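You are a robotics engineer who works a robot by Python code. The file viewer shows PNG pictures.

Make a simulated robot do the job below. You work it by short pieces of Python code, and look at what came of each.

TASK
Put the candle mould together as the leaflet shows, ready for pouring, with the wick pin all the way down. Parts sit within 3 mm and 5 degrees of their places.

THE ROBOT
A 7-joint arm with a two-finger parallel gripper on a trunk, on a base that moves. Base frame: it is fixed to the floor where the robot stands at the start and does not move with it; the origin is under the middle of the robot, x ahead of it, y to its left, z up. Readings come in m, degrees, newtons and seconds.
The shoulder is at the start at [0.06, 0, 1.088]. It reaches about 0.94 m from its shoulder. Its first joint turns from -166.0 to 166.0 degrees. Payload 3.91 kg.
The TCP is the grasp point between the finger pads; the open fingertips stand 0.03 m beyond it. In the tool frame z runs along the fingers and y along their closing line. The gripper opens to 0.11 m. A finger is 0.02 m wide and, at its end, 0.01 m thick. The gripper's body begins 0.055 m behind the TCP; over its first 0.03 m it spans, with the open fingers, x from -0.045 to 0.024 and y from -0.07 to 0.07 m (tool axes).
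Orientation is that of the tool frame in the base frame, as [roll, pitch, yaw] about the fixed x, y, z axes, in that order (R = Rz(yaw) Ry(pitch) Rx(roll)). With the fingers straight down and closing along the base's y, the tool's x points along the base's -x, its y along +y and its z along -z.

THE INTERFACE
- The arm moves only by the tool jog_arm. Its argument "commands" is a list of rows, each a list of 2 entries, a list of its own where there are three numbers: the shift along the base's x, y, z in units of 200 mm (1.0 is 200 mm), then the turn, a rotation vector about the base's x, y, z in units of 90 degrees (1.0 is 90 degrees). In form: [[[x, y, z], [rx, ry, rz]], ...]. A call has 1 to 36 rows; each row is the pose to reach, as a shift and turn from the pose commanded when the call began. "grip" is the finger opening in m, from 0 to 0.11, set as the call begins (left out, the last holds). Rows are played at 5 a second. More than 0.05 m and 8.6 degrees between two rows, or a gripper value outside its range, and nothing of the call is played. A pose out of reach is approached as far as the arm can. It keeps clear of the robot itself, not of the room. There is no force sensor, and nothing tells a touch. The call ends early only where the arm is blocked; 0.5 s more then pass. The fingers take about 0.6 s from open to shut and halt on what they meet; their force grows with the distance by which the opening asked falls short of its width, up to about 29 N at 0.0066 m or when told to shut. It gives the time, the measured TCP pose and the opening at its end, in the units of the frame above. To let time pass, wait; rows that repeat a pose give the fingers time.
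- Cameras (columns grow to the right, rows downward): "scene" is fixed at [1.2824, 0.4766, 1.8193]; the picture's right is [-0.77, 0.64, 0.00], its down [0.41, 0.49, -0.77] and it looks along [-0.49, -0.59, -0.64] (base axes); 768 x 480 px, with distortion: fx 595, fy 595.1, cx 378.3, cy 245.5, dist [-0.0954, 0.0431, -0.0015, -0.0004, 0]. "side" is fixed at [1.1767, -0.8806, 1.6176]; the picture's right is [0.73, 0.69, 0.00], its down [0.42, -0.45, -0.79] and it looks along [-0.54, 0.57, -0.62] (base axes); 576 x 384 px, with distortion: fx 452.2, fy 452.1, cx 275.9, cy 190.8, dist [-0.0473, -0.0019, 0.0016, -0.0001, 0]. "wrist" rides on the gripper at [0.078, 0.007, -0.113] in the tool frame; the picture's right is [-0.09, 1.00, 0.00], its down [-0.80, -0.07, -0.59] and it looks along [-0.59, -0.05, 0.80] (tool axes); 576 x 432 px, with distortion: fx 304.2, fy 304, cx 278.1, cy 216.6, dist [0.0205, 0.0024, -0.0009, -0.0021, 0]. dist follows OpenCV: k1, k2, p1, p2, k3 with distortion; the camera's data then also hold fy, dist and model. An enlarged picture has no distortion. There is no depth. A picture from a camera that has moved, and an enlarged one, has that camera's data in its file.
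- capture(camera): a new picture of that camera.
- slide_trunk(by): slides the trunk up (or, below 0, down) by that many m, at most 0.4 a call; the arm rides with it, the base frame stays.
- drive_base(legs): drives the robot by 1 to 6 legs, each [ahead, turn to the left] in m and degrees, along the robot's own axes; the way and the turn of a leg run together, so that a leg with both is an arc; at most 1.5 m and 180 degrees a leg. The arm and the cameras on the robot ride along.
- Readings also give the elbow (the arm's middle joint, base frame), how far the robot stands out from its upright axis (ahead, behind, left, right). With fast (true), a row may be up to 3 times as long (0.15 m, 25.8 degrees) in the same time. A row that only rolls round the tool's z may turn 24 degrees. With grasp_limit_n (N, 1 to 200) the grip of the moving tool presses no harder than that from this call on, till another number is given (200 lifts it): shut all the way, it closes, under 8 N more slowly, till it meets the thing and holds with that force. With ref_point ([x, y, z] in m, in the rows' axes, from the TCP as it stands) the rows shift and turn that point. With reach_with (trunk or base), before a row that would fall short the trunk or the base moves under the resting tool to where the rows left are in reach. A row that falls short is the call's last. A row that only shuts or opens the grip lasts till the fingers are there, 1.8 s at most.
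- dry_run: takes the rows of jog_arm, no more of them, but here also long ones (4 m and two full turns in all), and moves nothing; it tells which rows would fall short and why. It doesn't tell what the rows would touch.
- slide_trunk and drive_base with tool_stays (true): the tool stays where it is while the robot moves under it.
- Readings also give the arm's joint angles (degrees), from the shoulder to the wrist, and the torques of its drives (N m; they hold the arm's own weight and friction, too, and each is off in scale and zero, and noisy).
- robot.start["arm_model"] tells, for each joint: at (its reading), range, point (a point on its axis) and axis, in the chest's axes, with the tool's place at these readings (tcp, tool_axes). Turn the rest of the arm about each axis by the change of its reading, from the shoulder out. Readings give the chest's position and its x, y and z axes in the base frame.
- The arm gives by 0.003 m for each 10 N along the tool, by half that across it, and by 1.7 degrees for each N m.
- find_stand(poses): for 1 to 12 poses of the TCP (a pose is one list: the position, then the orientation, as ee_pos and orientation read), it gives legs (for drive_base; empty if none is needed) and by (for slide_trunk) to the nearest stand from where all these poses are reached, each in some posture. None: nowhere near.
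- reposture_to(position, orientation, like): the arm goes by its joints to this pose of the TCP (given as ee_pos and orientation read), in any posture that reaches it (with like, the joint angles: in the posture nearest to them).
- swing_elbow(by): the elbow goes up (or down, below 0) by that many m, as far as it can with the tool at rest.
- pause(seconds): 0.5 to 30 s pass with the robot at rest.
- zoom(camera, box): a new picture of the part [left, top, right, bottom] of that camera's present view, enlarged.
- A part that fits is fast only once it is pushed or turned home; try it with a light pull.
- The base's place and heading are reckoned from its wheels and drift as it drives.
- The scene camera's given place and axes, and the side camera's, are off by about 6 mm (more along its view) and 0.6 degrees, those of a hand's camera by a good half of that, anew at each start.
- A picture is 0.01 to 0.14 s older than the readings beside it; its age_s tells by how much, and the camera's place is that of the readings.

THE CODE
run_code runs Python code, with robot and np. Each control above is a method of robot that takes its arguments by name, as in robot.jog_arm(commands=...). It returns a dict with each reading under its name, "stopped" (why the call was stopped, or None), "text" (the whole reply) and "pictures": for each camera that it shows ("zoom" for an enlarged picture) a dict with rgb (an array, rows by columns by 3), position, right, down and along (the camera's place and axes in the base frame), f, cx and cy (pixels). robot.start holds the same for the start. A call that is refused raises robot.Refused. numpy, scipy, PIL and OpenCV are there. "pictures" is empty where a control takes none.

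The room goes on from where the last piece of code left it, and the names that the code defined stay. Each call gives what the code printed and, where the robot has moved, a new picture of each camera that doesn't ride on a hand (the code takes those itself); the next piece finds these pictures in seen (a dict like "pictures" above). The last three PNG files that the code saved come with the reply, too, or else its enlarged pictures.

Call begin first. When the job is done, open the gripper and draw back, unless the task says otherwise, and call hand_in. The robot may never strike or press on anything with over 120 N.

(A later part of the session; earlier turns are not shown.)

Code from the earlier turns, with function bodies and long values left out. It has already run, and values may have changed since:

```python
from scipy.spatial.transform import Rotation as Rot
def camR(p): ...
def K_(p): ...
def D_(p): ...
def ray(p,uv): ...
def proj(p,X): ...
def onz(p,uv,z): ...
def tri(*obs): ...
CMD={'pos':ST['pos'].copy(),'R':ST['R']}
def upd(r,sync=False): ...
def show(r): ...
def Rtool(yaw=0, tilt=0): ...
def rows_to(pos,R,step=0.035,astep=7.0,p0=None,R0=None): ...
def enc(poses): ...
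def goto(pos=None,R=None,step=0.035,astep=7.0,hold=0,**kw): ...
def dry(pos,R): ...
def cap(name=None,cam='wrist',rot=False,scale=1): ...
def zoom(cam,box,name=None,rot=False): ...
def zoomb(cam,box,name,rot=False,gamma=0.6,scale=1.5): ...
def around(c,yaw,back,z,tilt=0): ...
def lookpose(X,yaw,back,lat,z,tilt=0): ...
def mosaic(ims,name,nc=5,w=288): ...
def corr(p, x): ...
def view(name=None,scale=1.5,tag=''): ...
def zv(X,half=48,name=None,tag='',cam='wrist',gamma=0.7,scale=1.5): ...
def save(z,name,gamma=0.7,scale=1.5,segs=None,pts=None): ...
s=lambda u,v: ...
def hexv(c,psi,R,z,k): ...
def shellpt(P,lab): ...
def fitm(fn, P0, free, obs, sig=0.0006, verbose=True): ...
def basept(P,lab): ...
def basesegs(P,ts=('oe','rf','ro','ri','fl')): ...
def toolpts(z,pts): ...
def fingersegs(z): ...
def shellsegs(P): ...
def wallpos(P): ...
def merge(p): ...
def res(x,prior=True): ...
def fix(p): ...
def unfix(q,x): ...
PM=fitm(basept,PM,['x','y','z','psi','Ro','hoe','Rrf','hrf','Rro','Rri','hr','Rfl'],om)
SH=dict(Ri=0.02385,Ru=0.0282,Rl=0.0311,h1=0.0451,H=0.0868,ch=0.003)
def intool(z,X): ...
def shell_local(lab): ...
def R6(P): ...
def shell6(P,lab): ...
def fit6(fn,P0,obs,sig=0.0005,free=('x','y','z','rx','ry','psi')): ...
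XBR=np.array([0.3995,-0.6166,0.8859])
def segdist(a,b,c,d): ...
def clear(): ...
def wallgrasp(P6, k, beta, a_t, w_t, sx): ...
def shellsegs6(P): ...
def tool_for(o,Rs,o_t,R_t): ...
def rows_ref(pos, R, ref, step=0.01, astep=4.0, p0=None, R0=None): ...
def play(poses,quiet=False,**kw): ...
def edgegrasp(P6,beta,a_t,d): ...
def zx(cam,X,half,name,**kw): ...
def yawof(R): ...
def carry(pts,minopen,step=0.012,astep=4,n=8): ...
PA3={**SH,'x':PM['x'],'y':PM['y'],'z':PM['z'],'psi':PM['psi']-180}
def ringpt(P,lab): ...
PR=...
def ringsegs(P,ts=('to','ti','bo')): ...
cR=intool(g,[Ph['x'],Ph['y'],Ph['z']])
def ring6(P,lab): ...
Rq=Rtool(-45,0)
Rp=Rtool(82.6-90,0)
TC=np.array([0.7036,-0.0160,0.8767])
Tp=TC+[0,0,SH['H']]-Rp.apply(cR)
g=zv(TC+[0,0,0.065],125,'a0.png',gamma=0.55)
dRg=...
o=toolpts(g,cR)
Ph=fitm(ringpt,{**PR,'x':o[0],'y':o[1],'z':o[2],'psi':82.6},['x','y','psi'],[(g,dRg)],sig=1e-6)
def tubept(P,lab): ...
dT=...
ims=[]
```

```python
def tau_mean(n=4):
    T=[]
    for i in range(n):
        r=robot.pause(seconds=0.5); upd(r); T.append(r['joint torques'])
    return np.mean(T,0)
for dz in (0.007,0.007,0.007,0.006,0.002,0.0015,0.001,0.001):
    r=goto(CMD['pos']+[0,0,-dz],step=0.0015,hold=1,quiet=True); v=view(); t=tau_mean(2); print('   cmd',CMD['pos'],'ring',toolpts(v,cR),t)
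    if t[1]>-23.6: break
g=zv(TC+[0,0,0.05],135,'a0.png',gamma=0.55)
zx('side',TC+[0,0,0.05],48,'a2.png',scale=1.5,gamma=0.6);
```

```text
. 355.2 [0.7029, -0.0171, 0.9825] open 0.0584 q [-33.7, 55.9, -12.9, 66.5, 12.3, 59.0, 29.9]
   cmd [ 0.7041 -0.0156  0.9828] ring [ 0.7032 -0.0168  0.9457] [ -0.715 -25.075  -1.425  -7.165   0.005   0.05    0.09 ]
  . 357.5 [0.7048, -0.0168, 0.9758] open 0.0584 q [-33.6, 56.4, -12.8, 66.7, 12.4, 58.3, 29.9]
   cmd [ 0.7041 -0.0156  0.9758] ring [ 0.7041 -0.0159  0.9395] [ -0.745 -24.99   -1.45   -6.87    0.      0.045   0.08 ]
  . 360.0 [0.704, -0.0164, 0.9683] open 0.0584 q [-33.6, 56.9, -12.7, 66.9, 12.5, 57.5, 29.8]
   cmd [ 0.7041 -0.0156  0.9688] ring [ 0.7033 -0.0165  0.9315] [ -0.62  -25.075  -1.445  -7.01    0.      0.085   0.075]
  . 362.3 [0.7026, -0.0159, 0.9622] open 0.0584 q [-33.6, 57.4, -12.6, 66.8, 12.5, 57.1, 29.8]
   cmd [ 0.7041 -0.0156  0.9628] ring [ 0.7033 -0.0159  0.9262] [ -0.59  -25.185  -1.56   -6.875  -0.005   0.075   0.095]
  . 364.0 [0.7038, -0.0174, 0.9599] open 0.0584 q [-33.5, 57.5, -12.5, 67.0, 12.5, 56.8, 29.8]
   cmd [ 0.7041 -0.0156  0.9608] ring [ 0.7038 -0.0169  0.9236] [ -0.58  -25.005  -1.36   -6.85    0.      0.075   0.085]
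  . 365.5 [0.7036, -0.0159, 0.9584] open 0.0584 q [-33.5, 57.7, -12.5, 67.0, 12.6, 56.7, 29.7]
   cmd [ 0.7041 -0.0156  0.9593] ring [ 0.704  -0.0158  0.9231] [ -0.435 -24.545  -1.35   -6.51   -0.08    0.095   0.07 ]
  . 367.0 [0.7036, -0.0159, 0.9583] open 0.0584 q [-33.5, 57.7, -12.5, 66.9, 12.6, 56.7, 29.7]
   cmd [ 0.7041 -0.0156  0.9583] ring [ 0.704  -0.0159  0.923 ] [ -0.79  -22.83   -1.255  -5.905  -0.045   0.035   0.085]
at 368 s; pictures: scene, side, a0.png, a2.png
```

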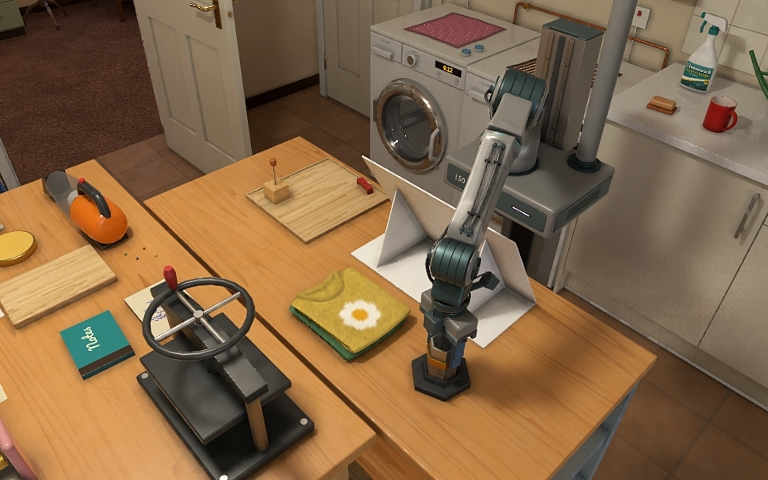

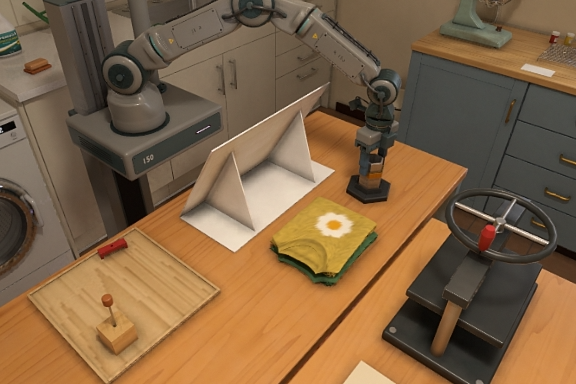

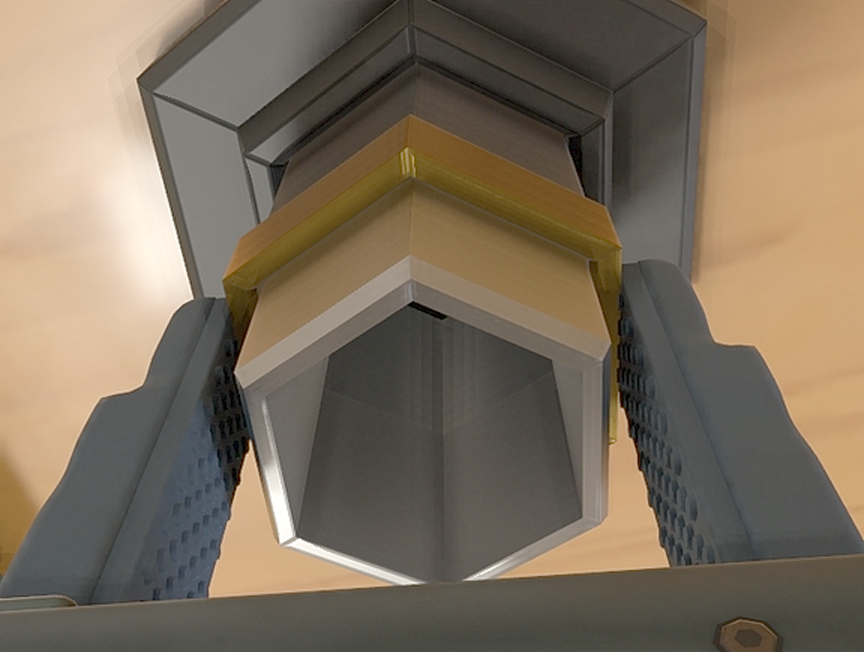

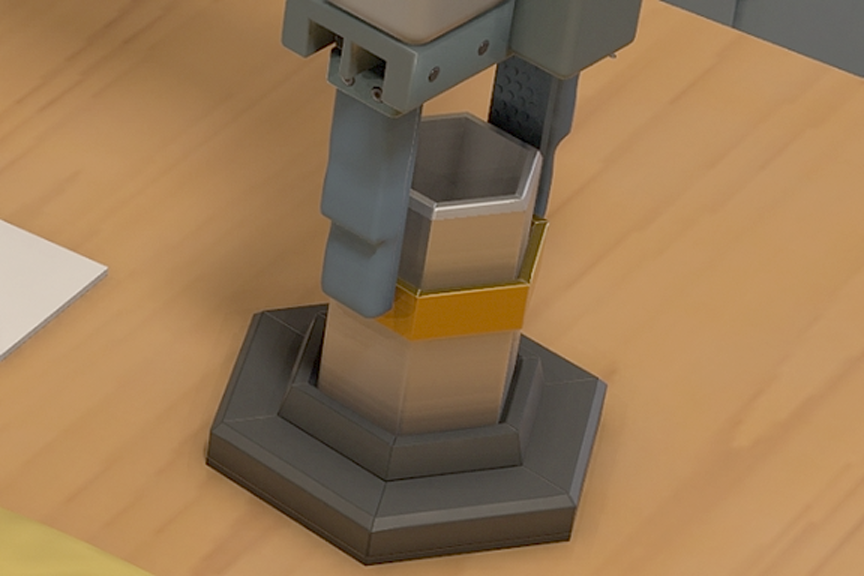

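```python
goto(grip=0.066,hold=2,quiet=True)
goto(grip=0.08,hold=1,quiet=True)
goto(CMD['pos']+[0,0,0.055],step=0.01,quiet=True)
goto([PM['x']-0.01,PM['y'],1.05],step=0.012,hold=2,quiet=True)
gm=zv([PM['x'],PM['y'],PM['z']+0.035],95,'a0.png',gamma=0.5)
goto([0.70,-0.10,1.10],Rtool(-30,0),step=0.03,quiet=True); clear()
goto([0.68,-0.58,1.10],step=0.03,quiet=True); clear()
goto([0.50,-0.62,1.06],Rtool(0,0),step=0.03,quiet=True); clear()
G_v=[]
goto(*lookpose(XBR,0,0.04,0,0.965),hold=2,quiet=True,grip=0.10); G_v.append(zv(XBR-[0,0,0.005],85,'a1.png')); clear()
goto(*lookpose(XBR,-60,0.02,0,0.975),hold=2,quiet=True); G_v.append(zv(XBR-[0,0,0.005],85,'a2.png')); clear()
```

```text
. 369.0 [0.7029, -0.0177, 0.9576] open 0.0664 q [-33.5, 57.6, -12.4, 67.3, 12.6, 56.4, 29.6]
  . 369.8 [0.703, -0.0177, 0.9576] open 0.0802 q [-33.5, 57.6, -12.4, 67.3, 12.6, 56.4, 29.7]
  . 371.5 [0.7038, -0.0159, 1.013] open 0.0802 q [-34.5, 53.6, -14.6, 65.9, 13.3, 62.1, 29.4]
  . 372.8 [0.692, -0.0178, 1.0495] open 0.0802 q [-35.3, 49.5, -15.0, 67.7, 12.6, 64.4, 30.0]
  . 374.1 [0.6988, -0.1002, 1.0993] open 0.0802 q [-32.5, 41.9, -20.7, 74.6, 15.1, 66.0, 43.0]
  leaflet clearance: forearm 0.219 hand 0.153 cam 0.127
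  . 378.0 [0.6793, -0.5823, 1.0998] open 0.0802 q [12.4, 40.2, -23.7, 78.4, 17.0, 64.8, -5.9]
  leaflet clearance: forearm 0.237 hand 0.195 cam 0.150
  . 379.9 [0.4995, -0.6211, 1.06] open 0.0802 q [25.5, 24.5, -18.5, 111.8, 10.8, 45.1, -47.7]
  leaflet clearance: forearm 0.247 hand 0.193 cam 0.238
  . 381.6 [0.3581, -0.6163, 0.9634] open 0.1008 q [40.6, 25.8, -15.5, 133.8, 18.4, 22.0, -69.3]
  leaflet clearance: forearm 0.277 hand 0.216 cam 0.295
  . 383.9 [0.3884, -0.6002, 0.9741] open 0.1008 q [20.9, 27.7, -31.9, 132.4, 32.2, 27.1, -16.5]
  leaflet clearance: forearm 0.248 hand 0.190 cam 0.198
at 384 s; pictures: scene, side, a0.png, a1.png, a2.png
```

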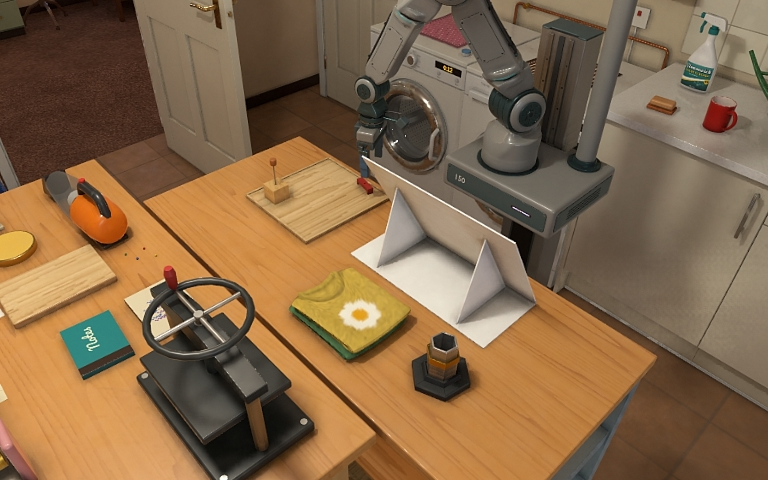

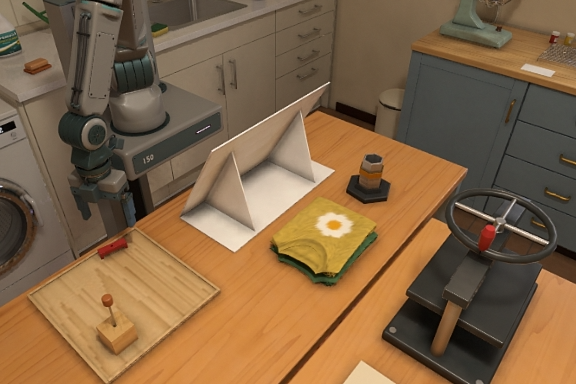

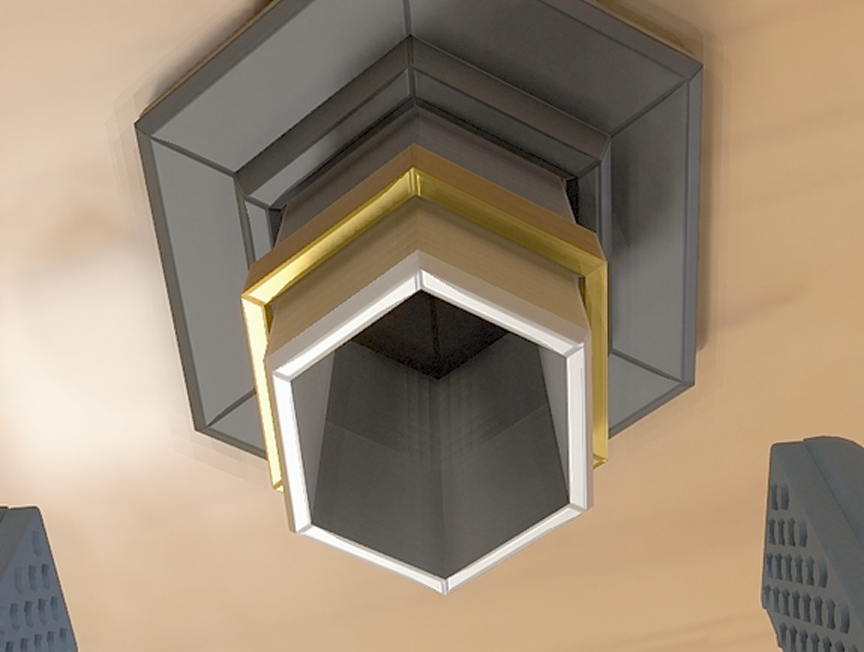

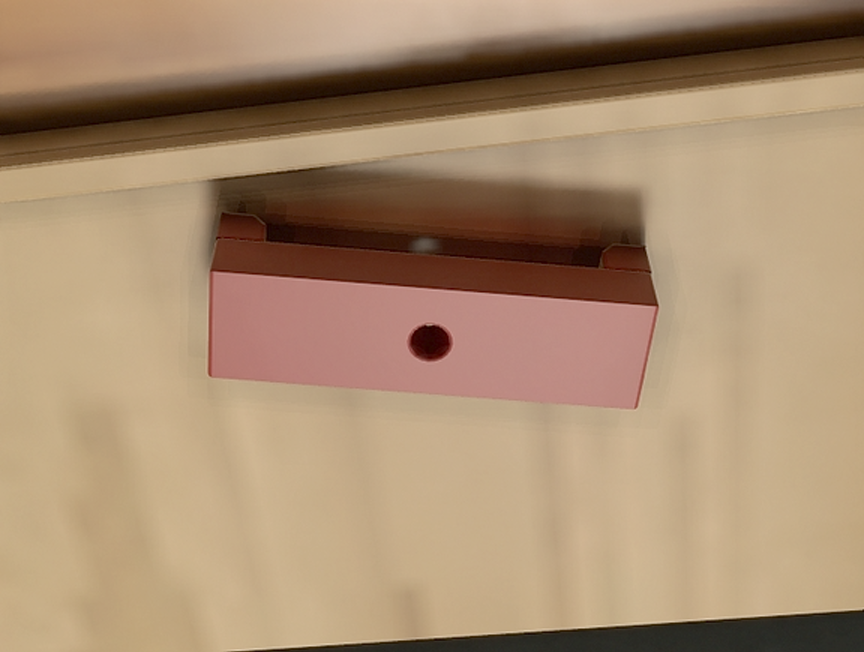

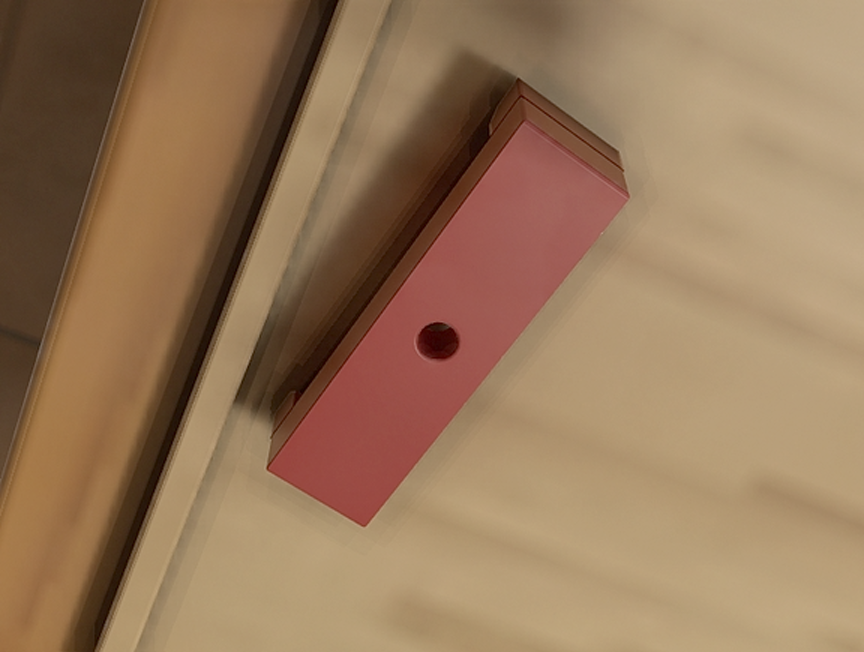

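```python
def brlocal(P,lab):
    if lab=='hole': return np.array([0,0,P['H']])
    t,su,sw=lab[0],(1 if lab[1]=='p' else -1),(1 if lab[2]=='p' else -1)
    u=su*(P['Li'] if t=='i' else P['L'])/2; z={'t':P['H'],'m':P['hm'],'i':P['hm'],'b':0}[t]
    return np.array([u,-sw*P['W']/2,z])
def brpt(P,lab): return np.array([P['x'],P['y'],P['z']])+Rot.from_euler('z',P['psi'],degrees=True).apply(brlocal(P,lab))
og=[(G_v[0],dict(tmm=(210,269),tpm=(659,305),tmp=(208,377),tpp=(637,409),hole=(430,342),mmm=(216,238),mpm=(651,271),bmm=(221,212),bpm=(645,246),imm=(266,241),ipm=(599,267))),
(G_v[1],dict(tpm=(525,121),tpp=(630,196),tmm=(266,469),tmp=(366,527),hole=(437,341),mpm=(522,96),mpp=(624,171),bpm=(519,77),bpp=(620,151)))]
PG=fitm(brpt,dict(x=0.3995,y=-0.6166,z=0.869,psi=80.,L=0.064,Li=0.05,W=0.018,H=0.017,hm=0.008),['x','y','z','psi','L','Li','W','H','hm'],og)
def brsegs(P):
    E=[('tmm','tpm'),('tpm','tpp'),('tpp','tmp'),('tmp','tmm'),('tmm','bmm'),('tpm','bpm'),('tpp','bpp'),('tmp','bmp'),('imm','ipm'),('bmm','bmp'),('bpm','bpp')]
    return [(brpt(P,a),brpt(P,b)) for a,b in E]
Pb=fitm(basept,PM,['x','y','psi'],[(gm,dict(oe2=(703,63),oe1=(694,384),oe4=(134,124),oe5=(195,430),rf3=(410,35),rf2=(611,137),rf4=(233,173),ro3=(412,67),ro2=(602,162),ro4=(244,198),ri3=(414,96),ri2=(578,178),ri4=(269,209)))],sig=1e-6)
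PT=fitm(tubept,dict(x=0.7036,y=-0.016,z=0.8767,psi=82.6,gap=0.0),['x','y','psi','gap'],[(gm,dict(Aoc0=(418,251),Aoc1=(264,358),Ait0=(421,289),Ait1=(291,379),Ait2=(312,524),Ait3=(445,579),Boc2=(591,328),Bit2=(566,356),Bit1=(570,502),Boc1=(594,505),Aoc2=(290,530)))],sig=1e-6)
Ph=fitm(ringpt,{**PR,'x':0.7036,'y':-0.016,'z':0.922,'psi':82.6},['x','y','z','psi'],[(gm,dict(to3=(414,166),to2=(608,262),to4=(241,295),to1=(608,461),to5=(274,491),bo3=(413,143),bo2=(597,233),bo4=(250,266)))],sig=1e-6)
```

```text
{'x': 0.4005, 'y': -0.6171, 'z': 0.8655, 'psi': 80.0259, 'L': 0.0648, 'Li': 0.0496, 'W': 0.0181, 'H': 0.018, 'hm': 0.0081}
rms px 0.45 max 1.1 shifts mm [[-0.2, 0.2, -0.0], [0.2, -0.2, 0.0]]
{'x': 0.7037, 'y': -0.0166, 'z': 0.8767, 'psi': 82.9076, 'Ro': 0.0636, 'hoe': -0.0035, 'Rrf': 0.0426, 'hrf': -0.0007, 'Rro': 0.0391, 'Rri': 0.0341, 'hr': 0.0104, 'Rfl': 0.0316}
rms px 0.53 max 1.1 shifts mm [[0.0, -0.0, 0.0]]
{'x': 0.7041, 'y': -0.0165, 'z': 0.8767, 'psi': 82.5967, 'gap': 0.0}
rms px 0.78 max 2.6 shifts mm [[-0.0, -0.0, 0.0]]
{'x': 0.7035, 'y': -0.0166, 'z': 0.9237, 'psi': 82.7462, 'Ro': 0.034, 'Ri': 0.03, 'H': 0.0162, 'Rm': 0.0291, 'hm': 0.0022}
rms px 0.53 max 1.1 shifts mm [[0.0, 0.0, 0.0]]
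at 384 s; pictures: none, as the robot has not moved
```

```python
Rg=Rtool(PG['psi']-90,0)
goto([PG['x'],PG['y'],0.97],Rg,grip=0.075,quiet=True)
goto([PG['x'],PG['y'],0.925],step=0.012,hold=2); clear()
g=zv([PG['x'],PG['y'],0.885],120,'a0.png'); print(g['tcp'])
for uv in [(0,203),(220,180),(864,107)]: print('rim',onz(G_v[0],s(*uv),0.873))
```

```text
. 385.9 [0.3983, -0.6177, 0.9699] open 0.0752 q [32.5, 27.8, -19.7, 128.7, 20.8, 26.2, -56.5]
t 387.2 pos [0.3994, -0.6165, 0.9248] ori [-179.8, 0.1, 170.0] open 0.0752 stop None 
  q [37.0, 34.1, -14.4, 128.7, 24.5, 19.4, -59.8] tau [-0.27, -15.55, -1.04, -2.63, -0.01, 0.04, 0.04] elbow [0.3334, -0.4813, 1.4466] chest [0.077, -0.3385, 1.1534]
  leaflet clearance: forearm 0.239 hand 0.190 cam 0.243
[ 0.3989 -0.6172  0.9242]
rim [ 0.3779 -0.6779  0.873 ]
rim [ 0.377  -0.6453  0.873 ]
rim [ 0.3738 -0.5539  0.873 ]
at 387 s; pictures: scene, side, a0.png
```

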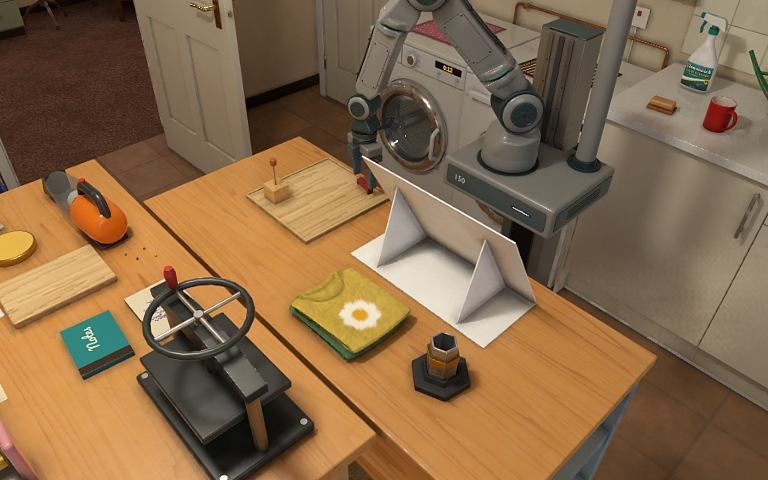

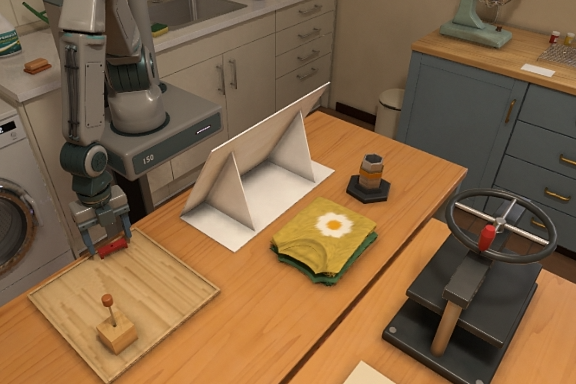

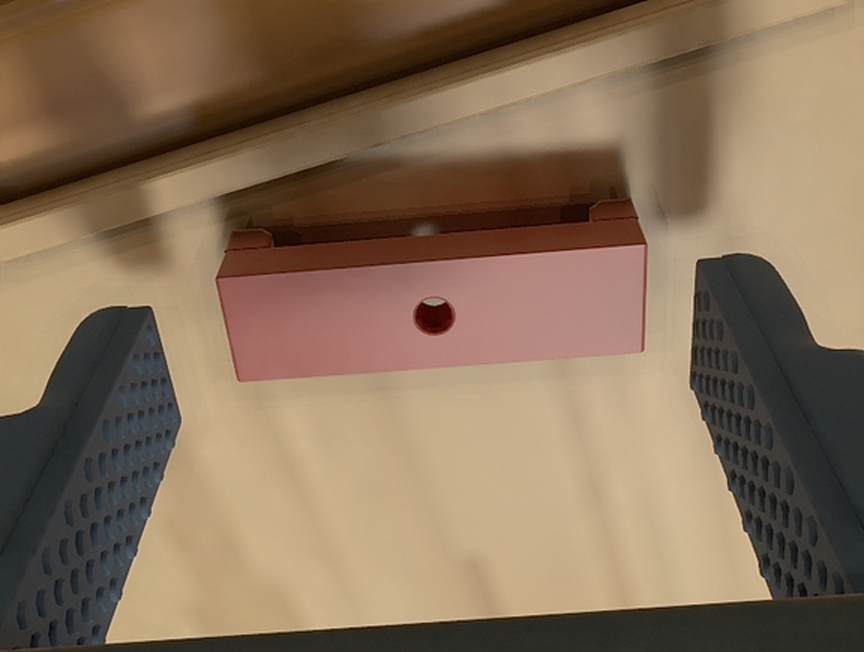

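```python
Pg=fitm(brpt,PG,['x','y','z','psi'],[(g,dict(tmm=(216,278),tpm=(648,243),tmp=(238,382),tpp=(644,351),hole=(434,315),mmm=(225,252),mpm=(638,218),bmm=(233,230),bpm=(631,198),imm=(275,247),ipm=(587,221)))],sig=1e-6)
d=np.array([Pg['x'],Pg['y'],max(Pg['z'],0.867)+0.0055+0.03])-g['tcp']; print(d,Pg['psi']-90-yawof(g['Rt']))
goto(CMD['pos']+d+[0,0,0.012],step=0.006,quiet=True)
goto(CMD['pos']+[0,0,-0.012],step=0.003,hold=1)
goto(grip=0.069,hold=1,quiet=True)
goto(grip=0.0,hold=4,quiet=True)
h0=zoom('wrist',[140,20,420,230])['rgb']
goto(CMD['pos']+[0,0,0.015],step=0.004,hold=1,quiet=True)
h1=zoom('wrist',[140,20,420,230])['rgb']; mosaic([h0,h1],'m.png',2,576)
g=zv(toolpts(view(),[0,0,0.025]),100,'a0.png')
```

```text
{'x': 0.3994, 'y': -0.6163, 'z': 0.8666, 'psi': 79.9793, 'L': 0.0648, 'Li': 0.0496, 'W': 0.0181, 'H': 0.018, 'hm': 0.0081}
rms px 0.46 max 1.4 shifts mm [[0.0, 0.0, -0.0]]
[ 0.0005  0.001  -0.0217] -0.04660402442607747
  . 388.0 [0.4004, -0.6167, 0.9149] open 0.0752 q [37.8, 35.5, -13.3, 128.5, 25.1, 18.2, -60.2]
t 389.4 pos [0.4005, -0.6165, 0.9026] ori [-179.9, 0.1, 170.0] open 0.0752 stop None 
  q [39.0, 37.2, -11.8, 128.3, 25.8, 16.4, -60.8] tau [-0.79, -15.69, -1.12, -2.96, -0.04, 0.15, 0.12] elbow [0.3397, -0.4946, 1.4336] chest [0.0773, -0.3387, 1.1534]
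  . 390.6 [0.4002, -0.6162, 0.9023] open 0.0694 q [39.1, 37.2, -11.8, 128.4, 25.8, 16.4, -60.8]
  . 392.0 [0.4002, -0.6162, 0.9021] open 0.0631 q [39.1, 37.2, -11.7, 128.4, 25.8, 16.4, -60.8]
  . 393.1 [0.4002, -0.6172, 0.9172] open 0.0631 q [37.7, 35.0, -13.5, 128.6, 24.7, 18.6, -59.8]
at 393 s; pictures: scene, side, m.png, a0.png
```

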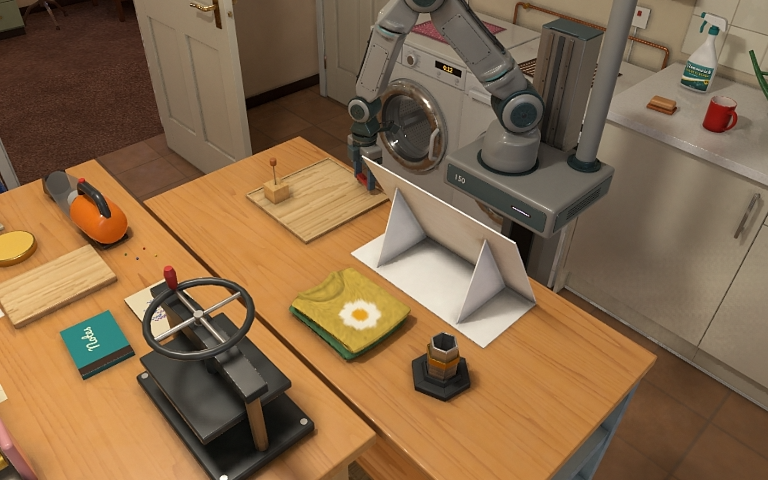

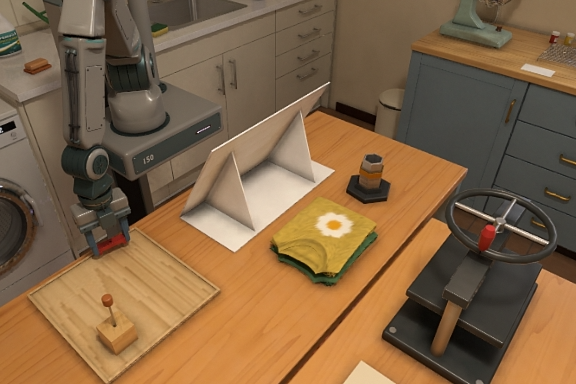

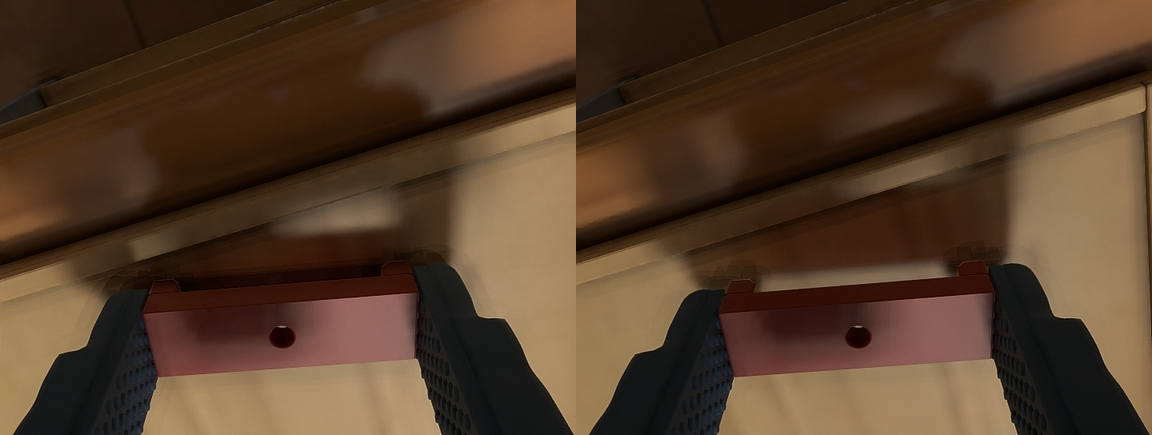

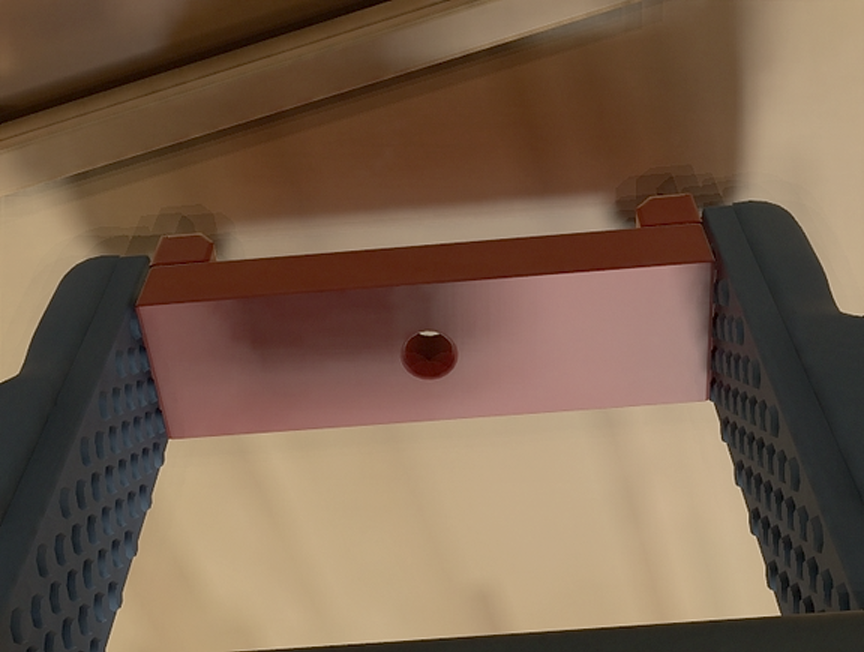

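```python
k=0.0639/0.0648
for q in ('L','Li','W','H','hm'): PG[q]*=k
dG=dict(tmm=(135,306),tpm=(714,261),tmp=(168,440),tpp=(709,402),hole=(430,353),mmm=(150,267),mpm=(701,222),bmm=(160,235),bpm=(692,193),imm=(216,261),ipm=(636,228))
Ph=fitm(brpt,{**PG,'z':0.883},['x','y','z','psi'],[(g,dG)],sig=1e-6)
cG=intool(g,[Ph['x'],Ph['y'],Ph['z']]); print(cG,Ph['psi']-90-yawof(g['Rt']))
carry([([0.405,-0.617,0.97],None),([0.52,-0.61,1.0],None),([0.70,-0.56,1.02],Rq),([0.705,-0.35,1.02],None),([0.705,-0.15,1.02],None)],0.055,step=0.015,n=10)
Rp=Rtool(82.6-90,0); TC=np.array([0.7038,-0.0163,0.8767]); Tp=TC+[0,0,SH['H']-PG['hm']]-Rp.apply(cG); print(Tp)
carry([(Tp+[0,-0.07,0.035],Rp),(Tp+[0,0,0.03],None),(Tp+[0,0,0.013],None)],0.055,step=0.01)
goto(hold=1)
g=zv(TC+[0,0,0.075],120,'a0.png',gamma=0.55); print(g['tcp'])
```

```text
{'x': 0.399, 'y': -0.6168, 'z': 0.8836, 'psi': 79.9656, 'L': 0.0639, 'Li': 0.0489, 'W': 0.0179, 'H': 0.0177, 'hm': 0.008}
rms px 0.68 max 1.7 shifts mm [[0.0, 0.0, -0.0]]
[0.0013 0.0001 0.0336] -0.044371037910261535
  . 394.4 [0.405, -0.6185, 0.97] open 0.0631 q [32.4, 28.0, -19.1, 128.1, 20.1, 26.5, -55.0]
  leaflet clearance: forearm 0.251 hand 0.199 cam 0.256
  . 396.4 [0.5195, -0.6097, 0.9993] open 0.0631 q [20.6, 32.7, -22.0, 111.8, 18.7, 38.8, -41.6]
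  leaflet clearance: forearm 0.202 hand 0.177 cam 0.190
  . 398.9 [0.6576, -0.572, 1.0151] open 0.0631 q [8.8, 44.2, -27.4, 88.5, 23.6, 53.1, -4.3]
  . 399.9 [0.6998, -0.5598, 1.019] open 0.0631 q [6.9, 48.7, -28.7, 79.4, 25.0, 58.4, 6.8]
  leaflet clearance: forearm 0.173 hand 0.192 cam 0.114
  . 402.3 [0.7034, -0.4218, 1.0209] open 0.0631 q [-8.5, 44.4, -29.7, 88.2, 25.2, 54.3, 18.3]
  . 403.7 [0.7039, -0.3499, 1.0185] open 0.0631 q [-15.5, 43.8, -29.2, 89.3, 24.7, 53.7, 25.6]
  leaflet clearance: forearm 0.161 hand 0.146 cam 0.099
  . 406.1 [0.704, -0.2074, 1.0187] open 0.0631 q [-29.2, 45.6, -29.5, 85.8, 25.2, 55.5, 40.0]
  . 407.3 [0.7038, -0.1515, 1.0196] open 0.0631 q [-33.4, 47.4, -28.9, 81.8, 25.0, 57.3, 46.1]
  leaflet clearance: forearm 0.161 hand 0.156 cam 0.109
[ 0.7051 -0.0165  0.9892]
  . 409.2 [0.7044, -0.0998, 1.0243] open 0.0631 q [-32.9, 48.4, -21.7, 76.5, 18.6, 58.9, 25.7]
  . 410.0 [0.7042, -0.087, 1.0247] open 0.0631 q [-32.8, 48.4, -19.8, 75.5, 17.2, 58.8, 20.3]
  leaflet clearance: forearm 0.165 hand 0.159 cam 0.085
  . 411.9 [0.7036, -0.0181, 1.0178] open 0.0631 q [-37.5, 53.9, -20.5, 65.9, 18.4, 63.2, 26.5]
  leaflet clearance: forearm 0.153 hand 0.163 cam 0.088
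  . 412.6 [0.7041, -0.0163, 1.0024] open 0.0631 q [-37.3, 55.0, -20.1, 66.4, 18.7, 61.5, 26.3]
  leaflet clearance: forearm 0.143 hand 0.163 cam 0.089
t 413.1 pos [0.704, -0.0163, 1.0021] ori [180.0, 0.0, 172.5] open 0.0631 stop None 
  q [-37.3, 55.1, -20.1, 66.4, 18.7, 61.5, 26.4] tau [-0.72, -24.14, -2.08, -6.74, 0.04, 0.09, 0.07] elbow [0.3991, -0.1374, 1.3449] chest [0.0766, -0.3393, 1.1531]
[ 0.7045 -0.0163  1.0018]
at 413 s; pictures: scene, side, a0.png
```

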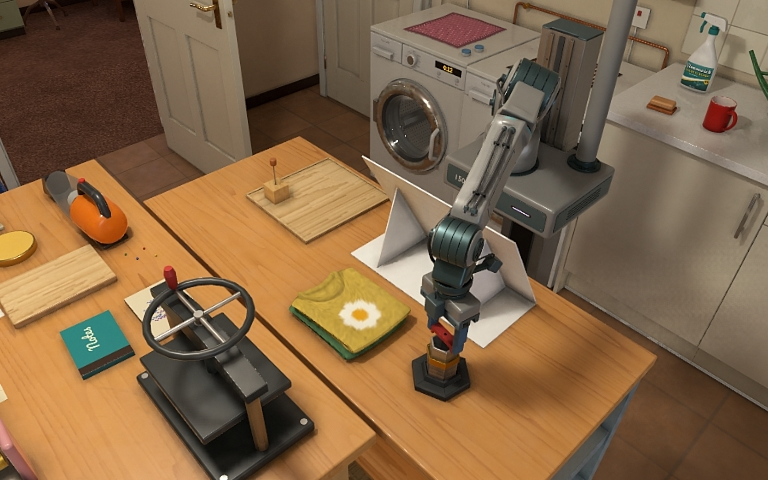

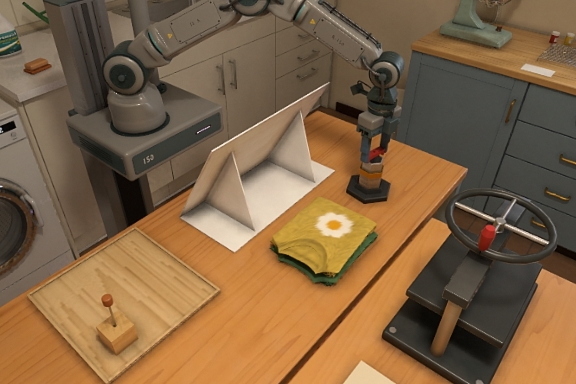

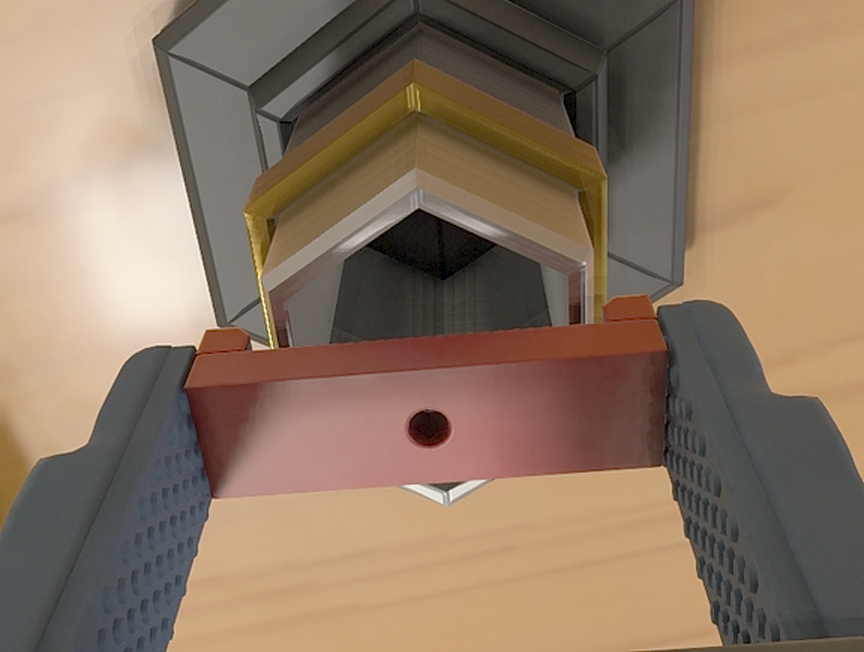

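```python
dG=dict(tmm=(185,389),tpm=(668,349),tmp=(213,498),tpp=(664,465),hole=(429,428),mmm=(197,355),mpm=(657,318),bmm=(207,329),bpm=(649,294),imm=(252,350),ipm=(602,322))
o=toolpts(g,cG); print('nominal',o)
Ph=fitm(brpt,{**PG,'x':o[0],'y':o[1],'z':o[2],'psi':82.6},['x','y','z','psi'],[(g,dG)],sig=1e-6)
Pt=fitm(tubept,PT,['x','y','z','psi'],[(g,dict(Aoc0=(416,168),Aoc1=(261,277),Ait0=(419,208),Ait1=(288,300),Ait3=(447,490),Boc2=(591,248),Bit2=(566,276)))],sig=1e-6)
Pr_=fitm(ringpt,{**PR,'x':0.7036,'y':-0.016,'z':0.922,'psi':82.6},['x','y','z','psi'],[(g,dict(to3=(414,81),to2=(607,176),to4=(243,211),bo3=(414,59),bo2=(596,148),bo4=(253,182)))],sig=1e-6)
Pb=fitm(basept,PM,['x','y','z','psi'],[(g,dict(oe1=(683,285),oe4=(153,40),oe5=(217,326),rf2=(607,52),rf4=(247,87),ro2=(598,77),ro4=(257,111),ri3=(418,13),ri2=(575,93),ri4=(281,122)))],sig=1e-6)
def tubesegs(P): return [(tubept(P,h+t+str(k)),tubept(P,h+t+str(k+1))) for h in 'AB' for t in('it','oc') for k in range(3)]
zx('scene',TC+[0,0,0.08],48,'a1.png',scale=1.4,gamma=0.6,segs=brsegs(Ph)+tubesegs(Pt));zx('side',TC+[0,0,0.08],48,'a2.png',scale=1.8,gamma=0.6,segs=brsegs(Ph)+tubesegs(Pt));
```

```text
nominal [ 0.7032 -0.016   0.9682]
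{'x': 0.7033, 'y': -0.016, 'z': 0.9679, 'psi': 82.4731, 'L': 0.0639, 'Li': 0.0489, 'W': 0.0179, 'H': 0.0177, 'hm': 0.008}
rms px 0.48 max 1.1 shifts mm [[-0.0, -0.0, 0.0]]
{'x': 0.7045, 'y': -0.0157, 'z': 0.8764, 'psi': 82.6019, 'gap': 0.0}
rms px 0.73 max 1.6 shifts mm [[-0.0, -0.0, 0.0]]
{'x': 0.7036, 'y': -0.0157, 'z': 0.9241, 'psi': 82.7916, 'Ro': 0.034, 'Ri': 0.03, 'H': 0.0162, 'Rm': 0.0291, 'hm': 0.0022}
rms px 0.9 max 1.8 shifts mm [[-0.0, 0.0, -0.0]]
{'x': 0.7038, 'y': -0.0155, 'z': 0.8773, 'psi': 82.7673, 'Ro': 0.0636, 'hoe': -0.0035, 'Rrf': 0.0426, 'hrf': -0.0007, 'Rro': 0.0391, 'Rri': 0.0341, 'hr': 0.0104, 'Rfl': 0.0316}
rms px 0.43 max 0.9 shifts mm [[-0.0, 0.0, 0.0]]
at 413 s; pictures: a1.png, a2.png
```

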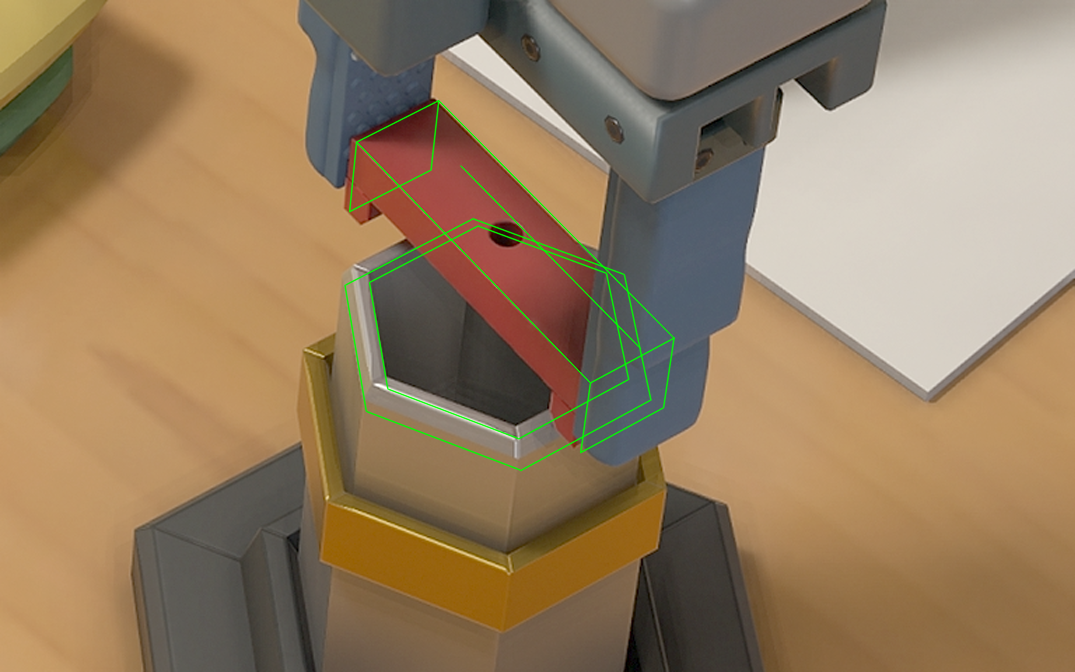

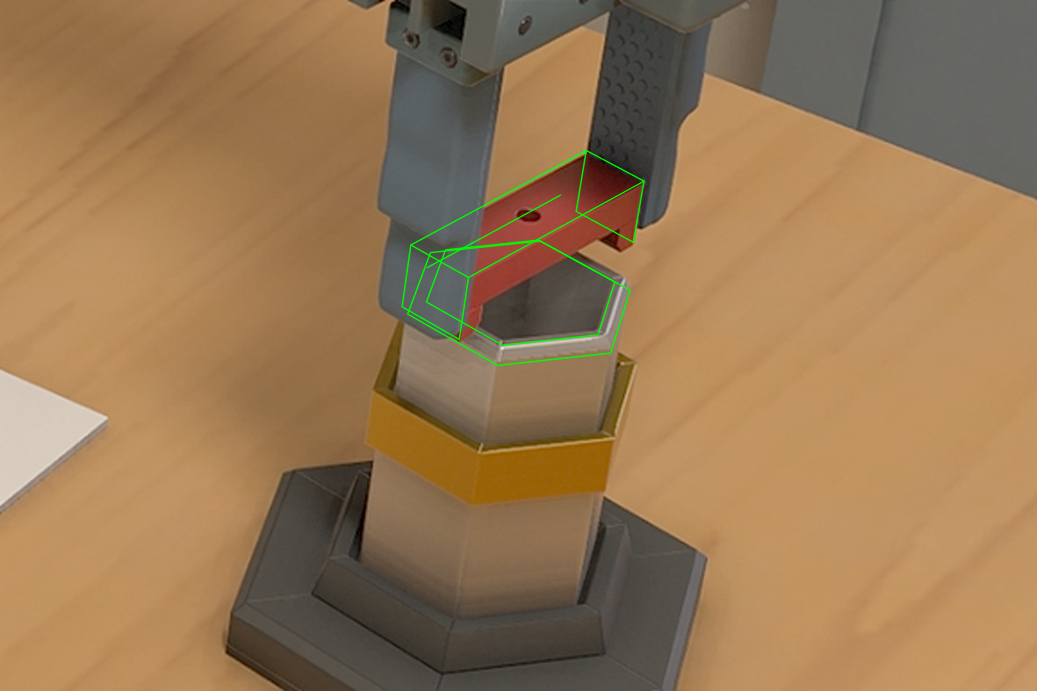

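```python
goto(CMD['pos']+[0.0004,0.00035,-0.003],step=0.001,hold=1,quiet=True); t0=tau_mean(3); print(t0)
for dz in (0.003,0.002,0.002,0.0015,0.001,0.001,0.001):
    r=goto(CMD['pos']+[0,0,-dz],step=0.001,hold=1,quiet=True); v=view(); t=tau_mean(2); print('   cmd',CMD['pos'],'bridge',toolpts(v,cG),t)
    if t[1]>t0[1]+1.3: break
g=zv(TC+[0,0,0.075],120,'a0.png',gamma=0.55)
zx('scene',TC+[0,0,0.08],48,'a1.png',scale=1.4,gamma=0.6);zx('side',TC+[0,0,0.08],48,'a2.png',scale=1.8,gamma=0.6);
```

```text
. 414.2 [0.7041, -0.0165, 0.9979] open 0.0631 q [-37.3, 55.3, -20.1, 66.3, 18.7, 61.2, 26.3]
[ -0.64   -24.15    -2.29    -6.8233   0.0067   0.0567   0.0667]
  . 416.8 [0.7056, -0.0166, 0.9952] open 0.0631 q [-37.2, 55.6, -20.0, 66.3, 18.8, 60.9, 26.3]
   cmd [ 0.7055 -0.0162  0.9962] bridge [ 0.7041 -0.0161  0.9615] [ -0.63  -24.415  -2.33   -6.825  -0.005   0.075   0.075]
  . 418.7 [0.7046, -0.0168, 0.9937] open 0.0631 q [-37.2, 55.7, -19.9, 66.3, 18.8, 60.8, 26.3]
   cmd [ 0.7055 -0.0162  0.9942] bridge [ 0.703  -0.0169  0.9601] [ -0.66  -24.345  -2.315  -6.68    0.015   0.05    0.065]
  . 420.6 [0.7053, -0.0156, 0.9914] open 0.0631 q [-37.2, 56.0, -19.9, 66.3, 18.8, 60.6, 26.3]
   cmd [ 0.7055 -0.0162  0.9922] bridge [ 0.7038 -0.0162  0.9577] [ -0.77  -24.265  -2.235  -6.615  -0.02    0.065   0.08 ]
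  . 422.3 [0.7058, -0.0155, 0.9904] open 0.0631 q [-37.2, 56.1, -19.9, 66.3, 18.8, 60.6, 26.3]
   cmd [ 0.7055 -0.0162  0.9907] bridge [ 0.7035 -0.0155  0.9572] [ -0.55  -23.715  -2.225  -6.515   0.035   0.075   0.08 ]
  . 424.0 [0.7048, -0.0176, 0.9907] open 0.0631 q [-37.2, 56.0, -19.9, 66.5, 18.8, 60.4, 26.3]
   cmd [ 0.7055 -0.0162  0.9897] bridge [ 0.7034 -0.0168  0.9572] [ -0.685 -22.41   -2.055  -5.455   0.055   0.2     0.09 ]
at 425 s; pictures: scene, side, a0.png, a1.png, a2.png
```

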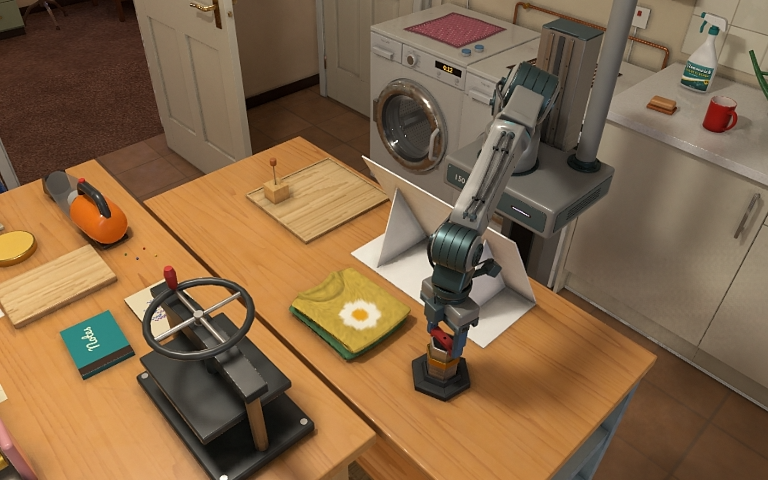

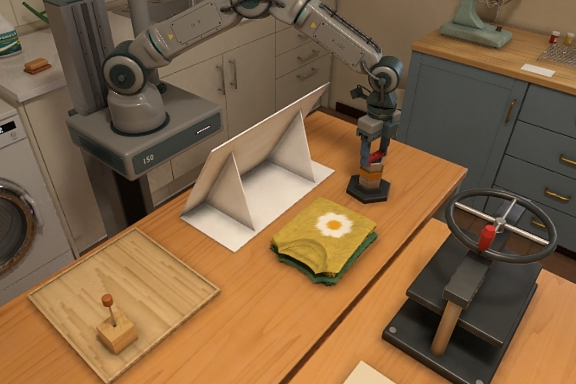

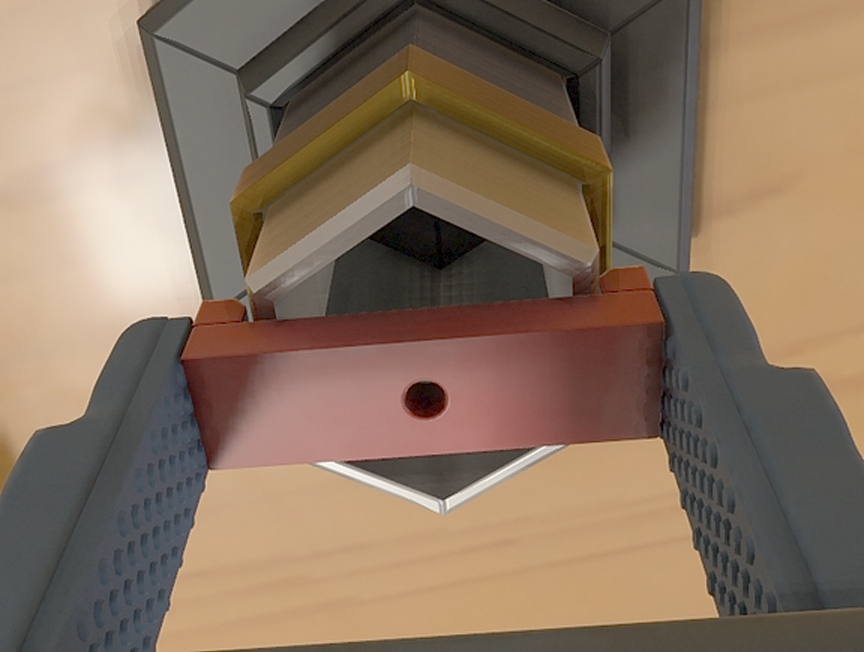

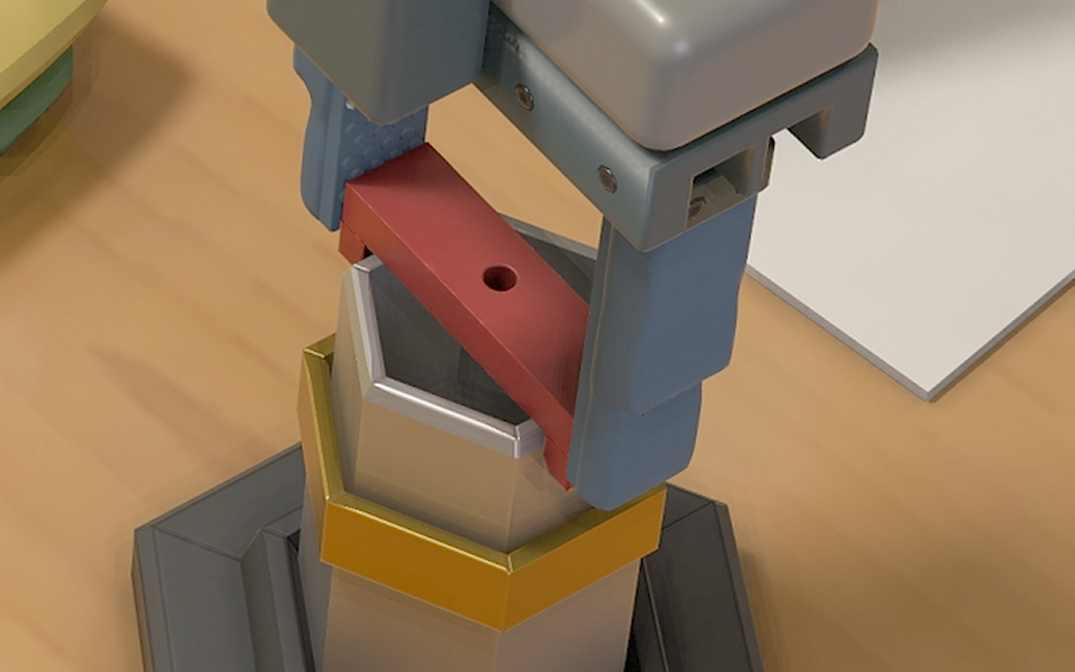

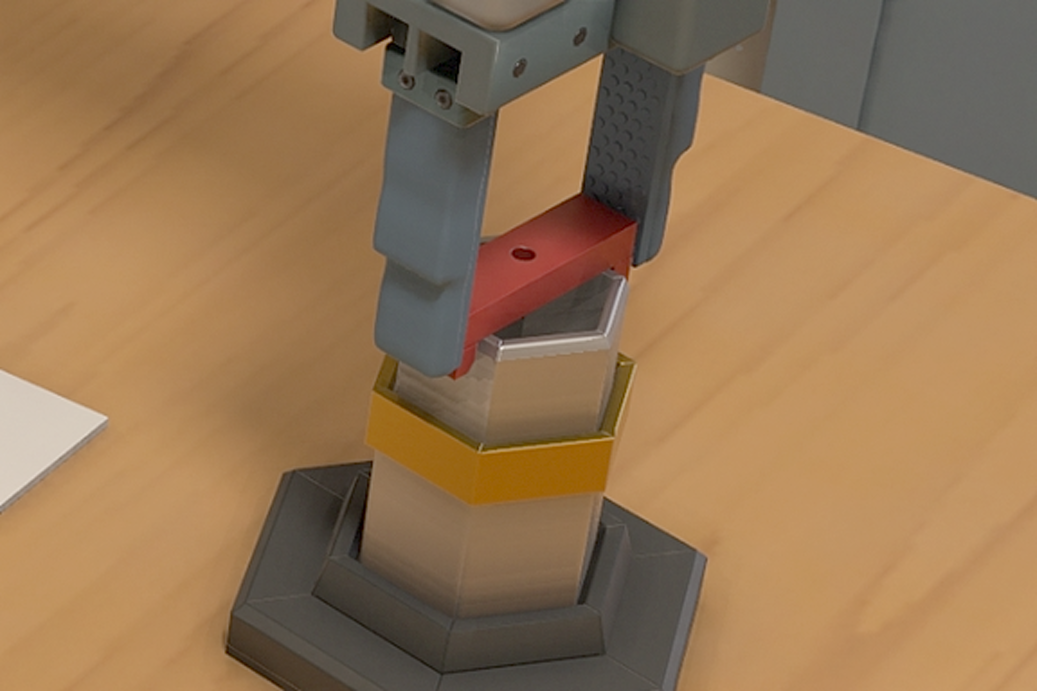

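```python
Pt=fitm(tubept,PT,['x','y','z','psi'],[(g,dict(Aoc0=(410,163),Aoc1=(245,278),Ait0=(414,206),Ait1=(273,302),Ait3=(444,500),Boc2=(599,247),Bit2=(574,276)))],sig=1e-6)
dG=dict(tmm=(180,361),tpm=(665,321),tmp=(209,470),tpp=(660,436),hole=(426,399),mmm=(193,326),mpm=(654,289),bmm=(203,300),bpm=(645,265),imm=(248,322),ipm=(599,294))
Ph=fitm(brpt,{**PG,'x':Pt['x'],'y':Pt['y'],'z':Pt['z']+SH['H']-PG['hm'],'psi':82.6},['x','y','psi'],[(g,dG)],sig=1e-6)
Ph2=fitm(brpt,Ph,['x','y','z','psi'],[(g,dG)],sig=1e-6)
print(Ph['x']-Pt['x'],Ph['y']-Pt['y'])
```

```text
{'x': 0.7035, 'y': -0.0162, 'z': 0.8784, 'psi': 82.7164, 'gap': 0.0}
rms px 0.63 max 1.5 shifts mm [[-0.0, 0.0, 0.0]]
{'x': 0.7033, 'y': -0.0167, 'z': 0.9572, 'psi': 82.5, 'L': 0.0639, 'Li': 0.0489, 'W': 0.0179, 'H': 0.0177, 'hm': 0.008}
rms px 0.51 max 1.3 shifts mm [[0.0, -0.0, 0.0]]
{'x': 0.7033, 'y': -0.0167, 'z': 0.9572, 'psi': 82.5, 'L': 0.0639, 'Li': 0.0489, 'W': 0.0179, 'H': 0.0177, 'hm': 0.008}
rms px 0.51 max 1.2 shifts mm [[0.0, 0.0, 0.0]]
-0.00021460067332168542 -0.0004686271703539975
at 425 s; pictures: none, as the robot has not moved
```

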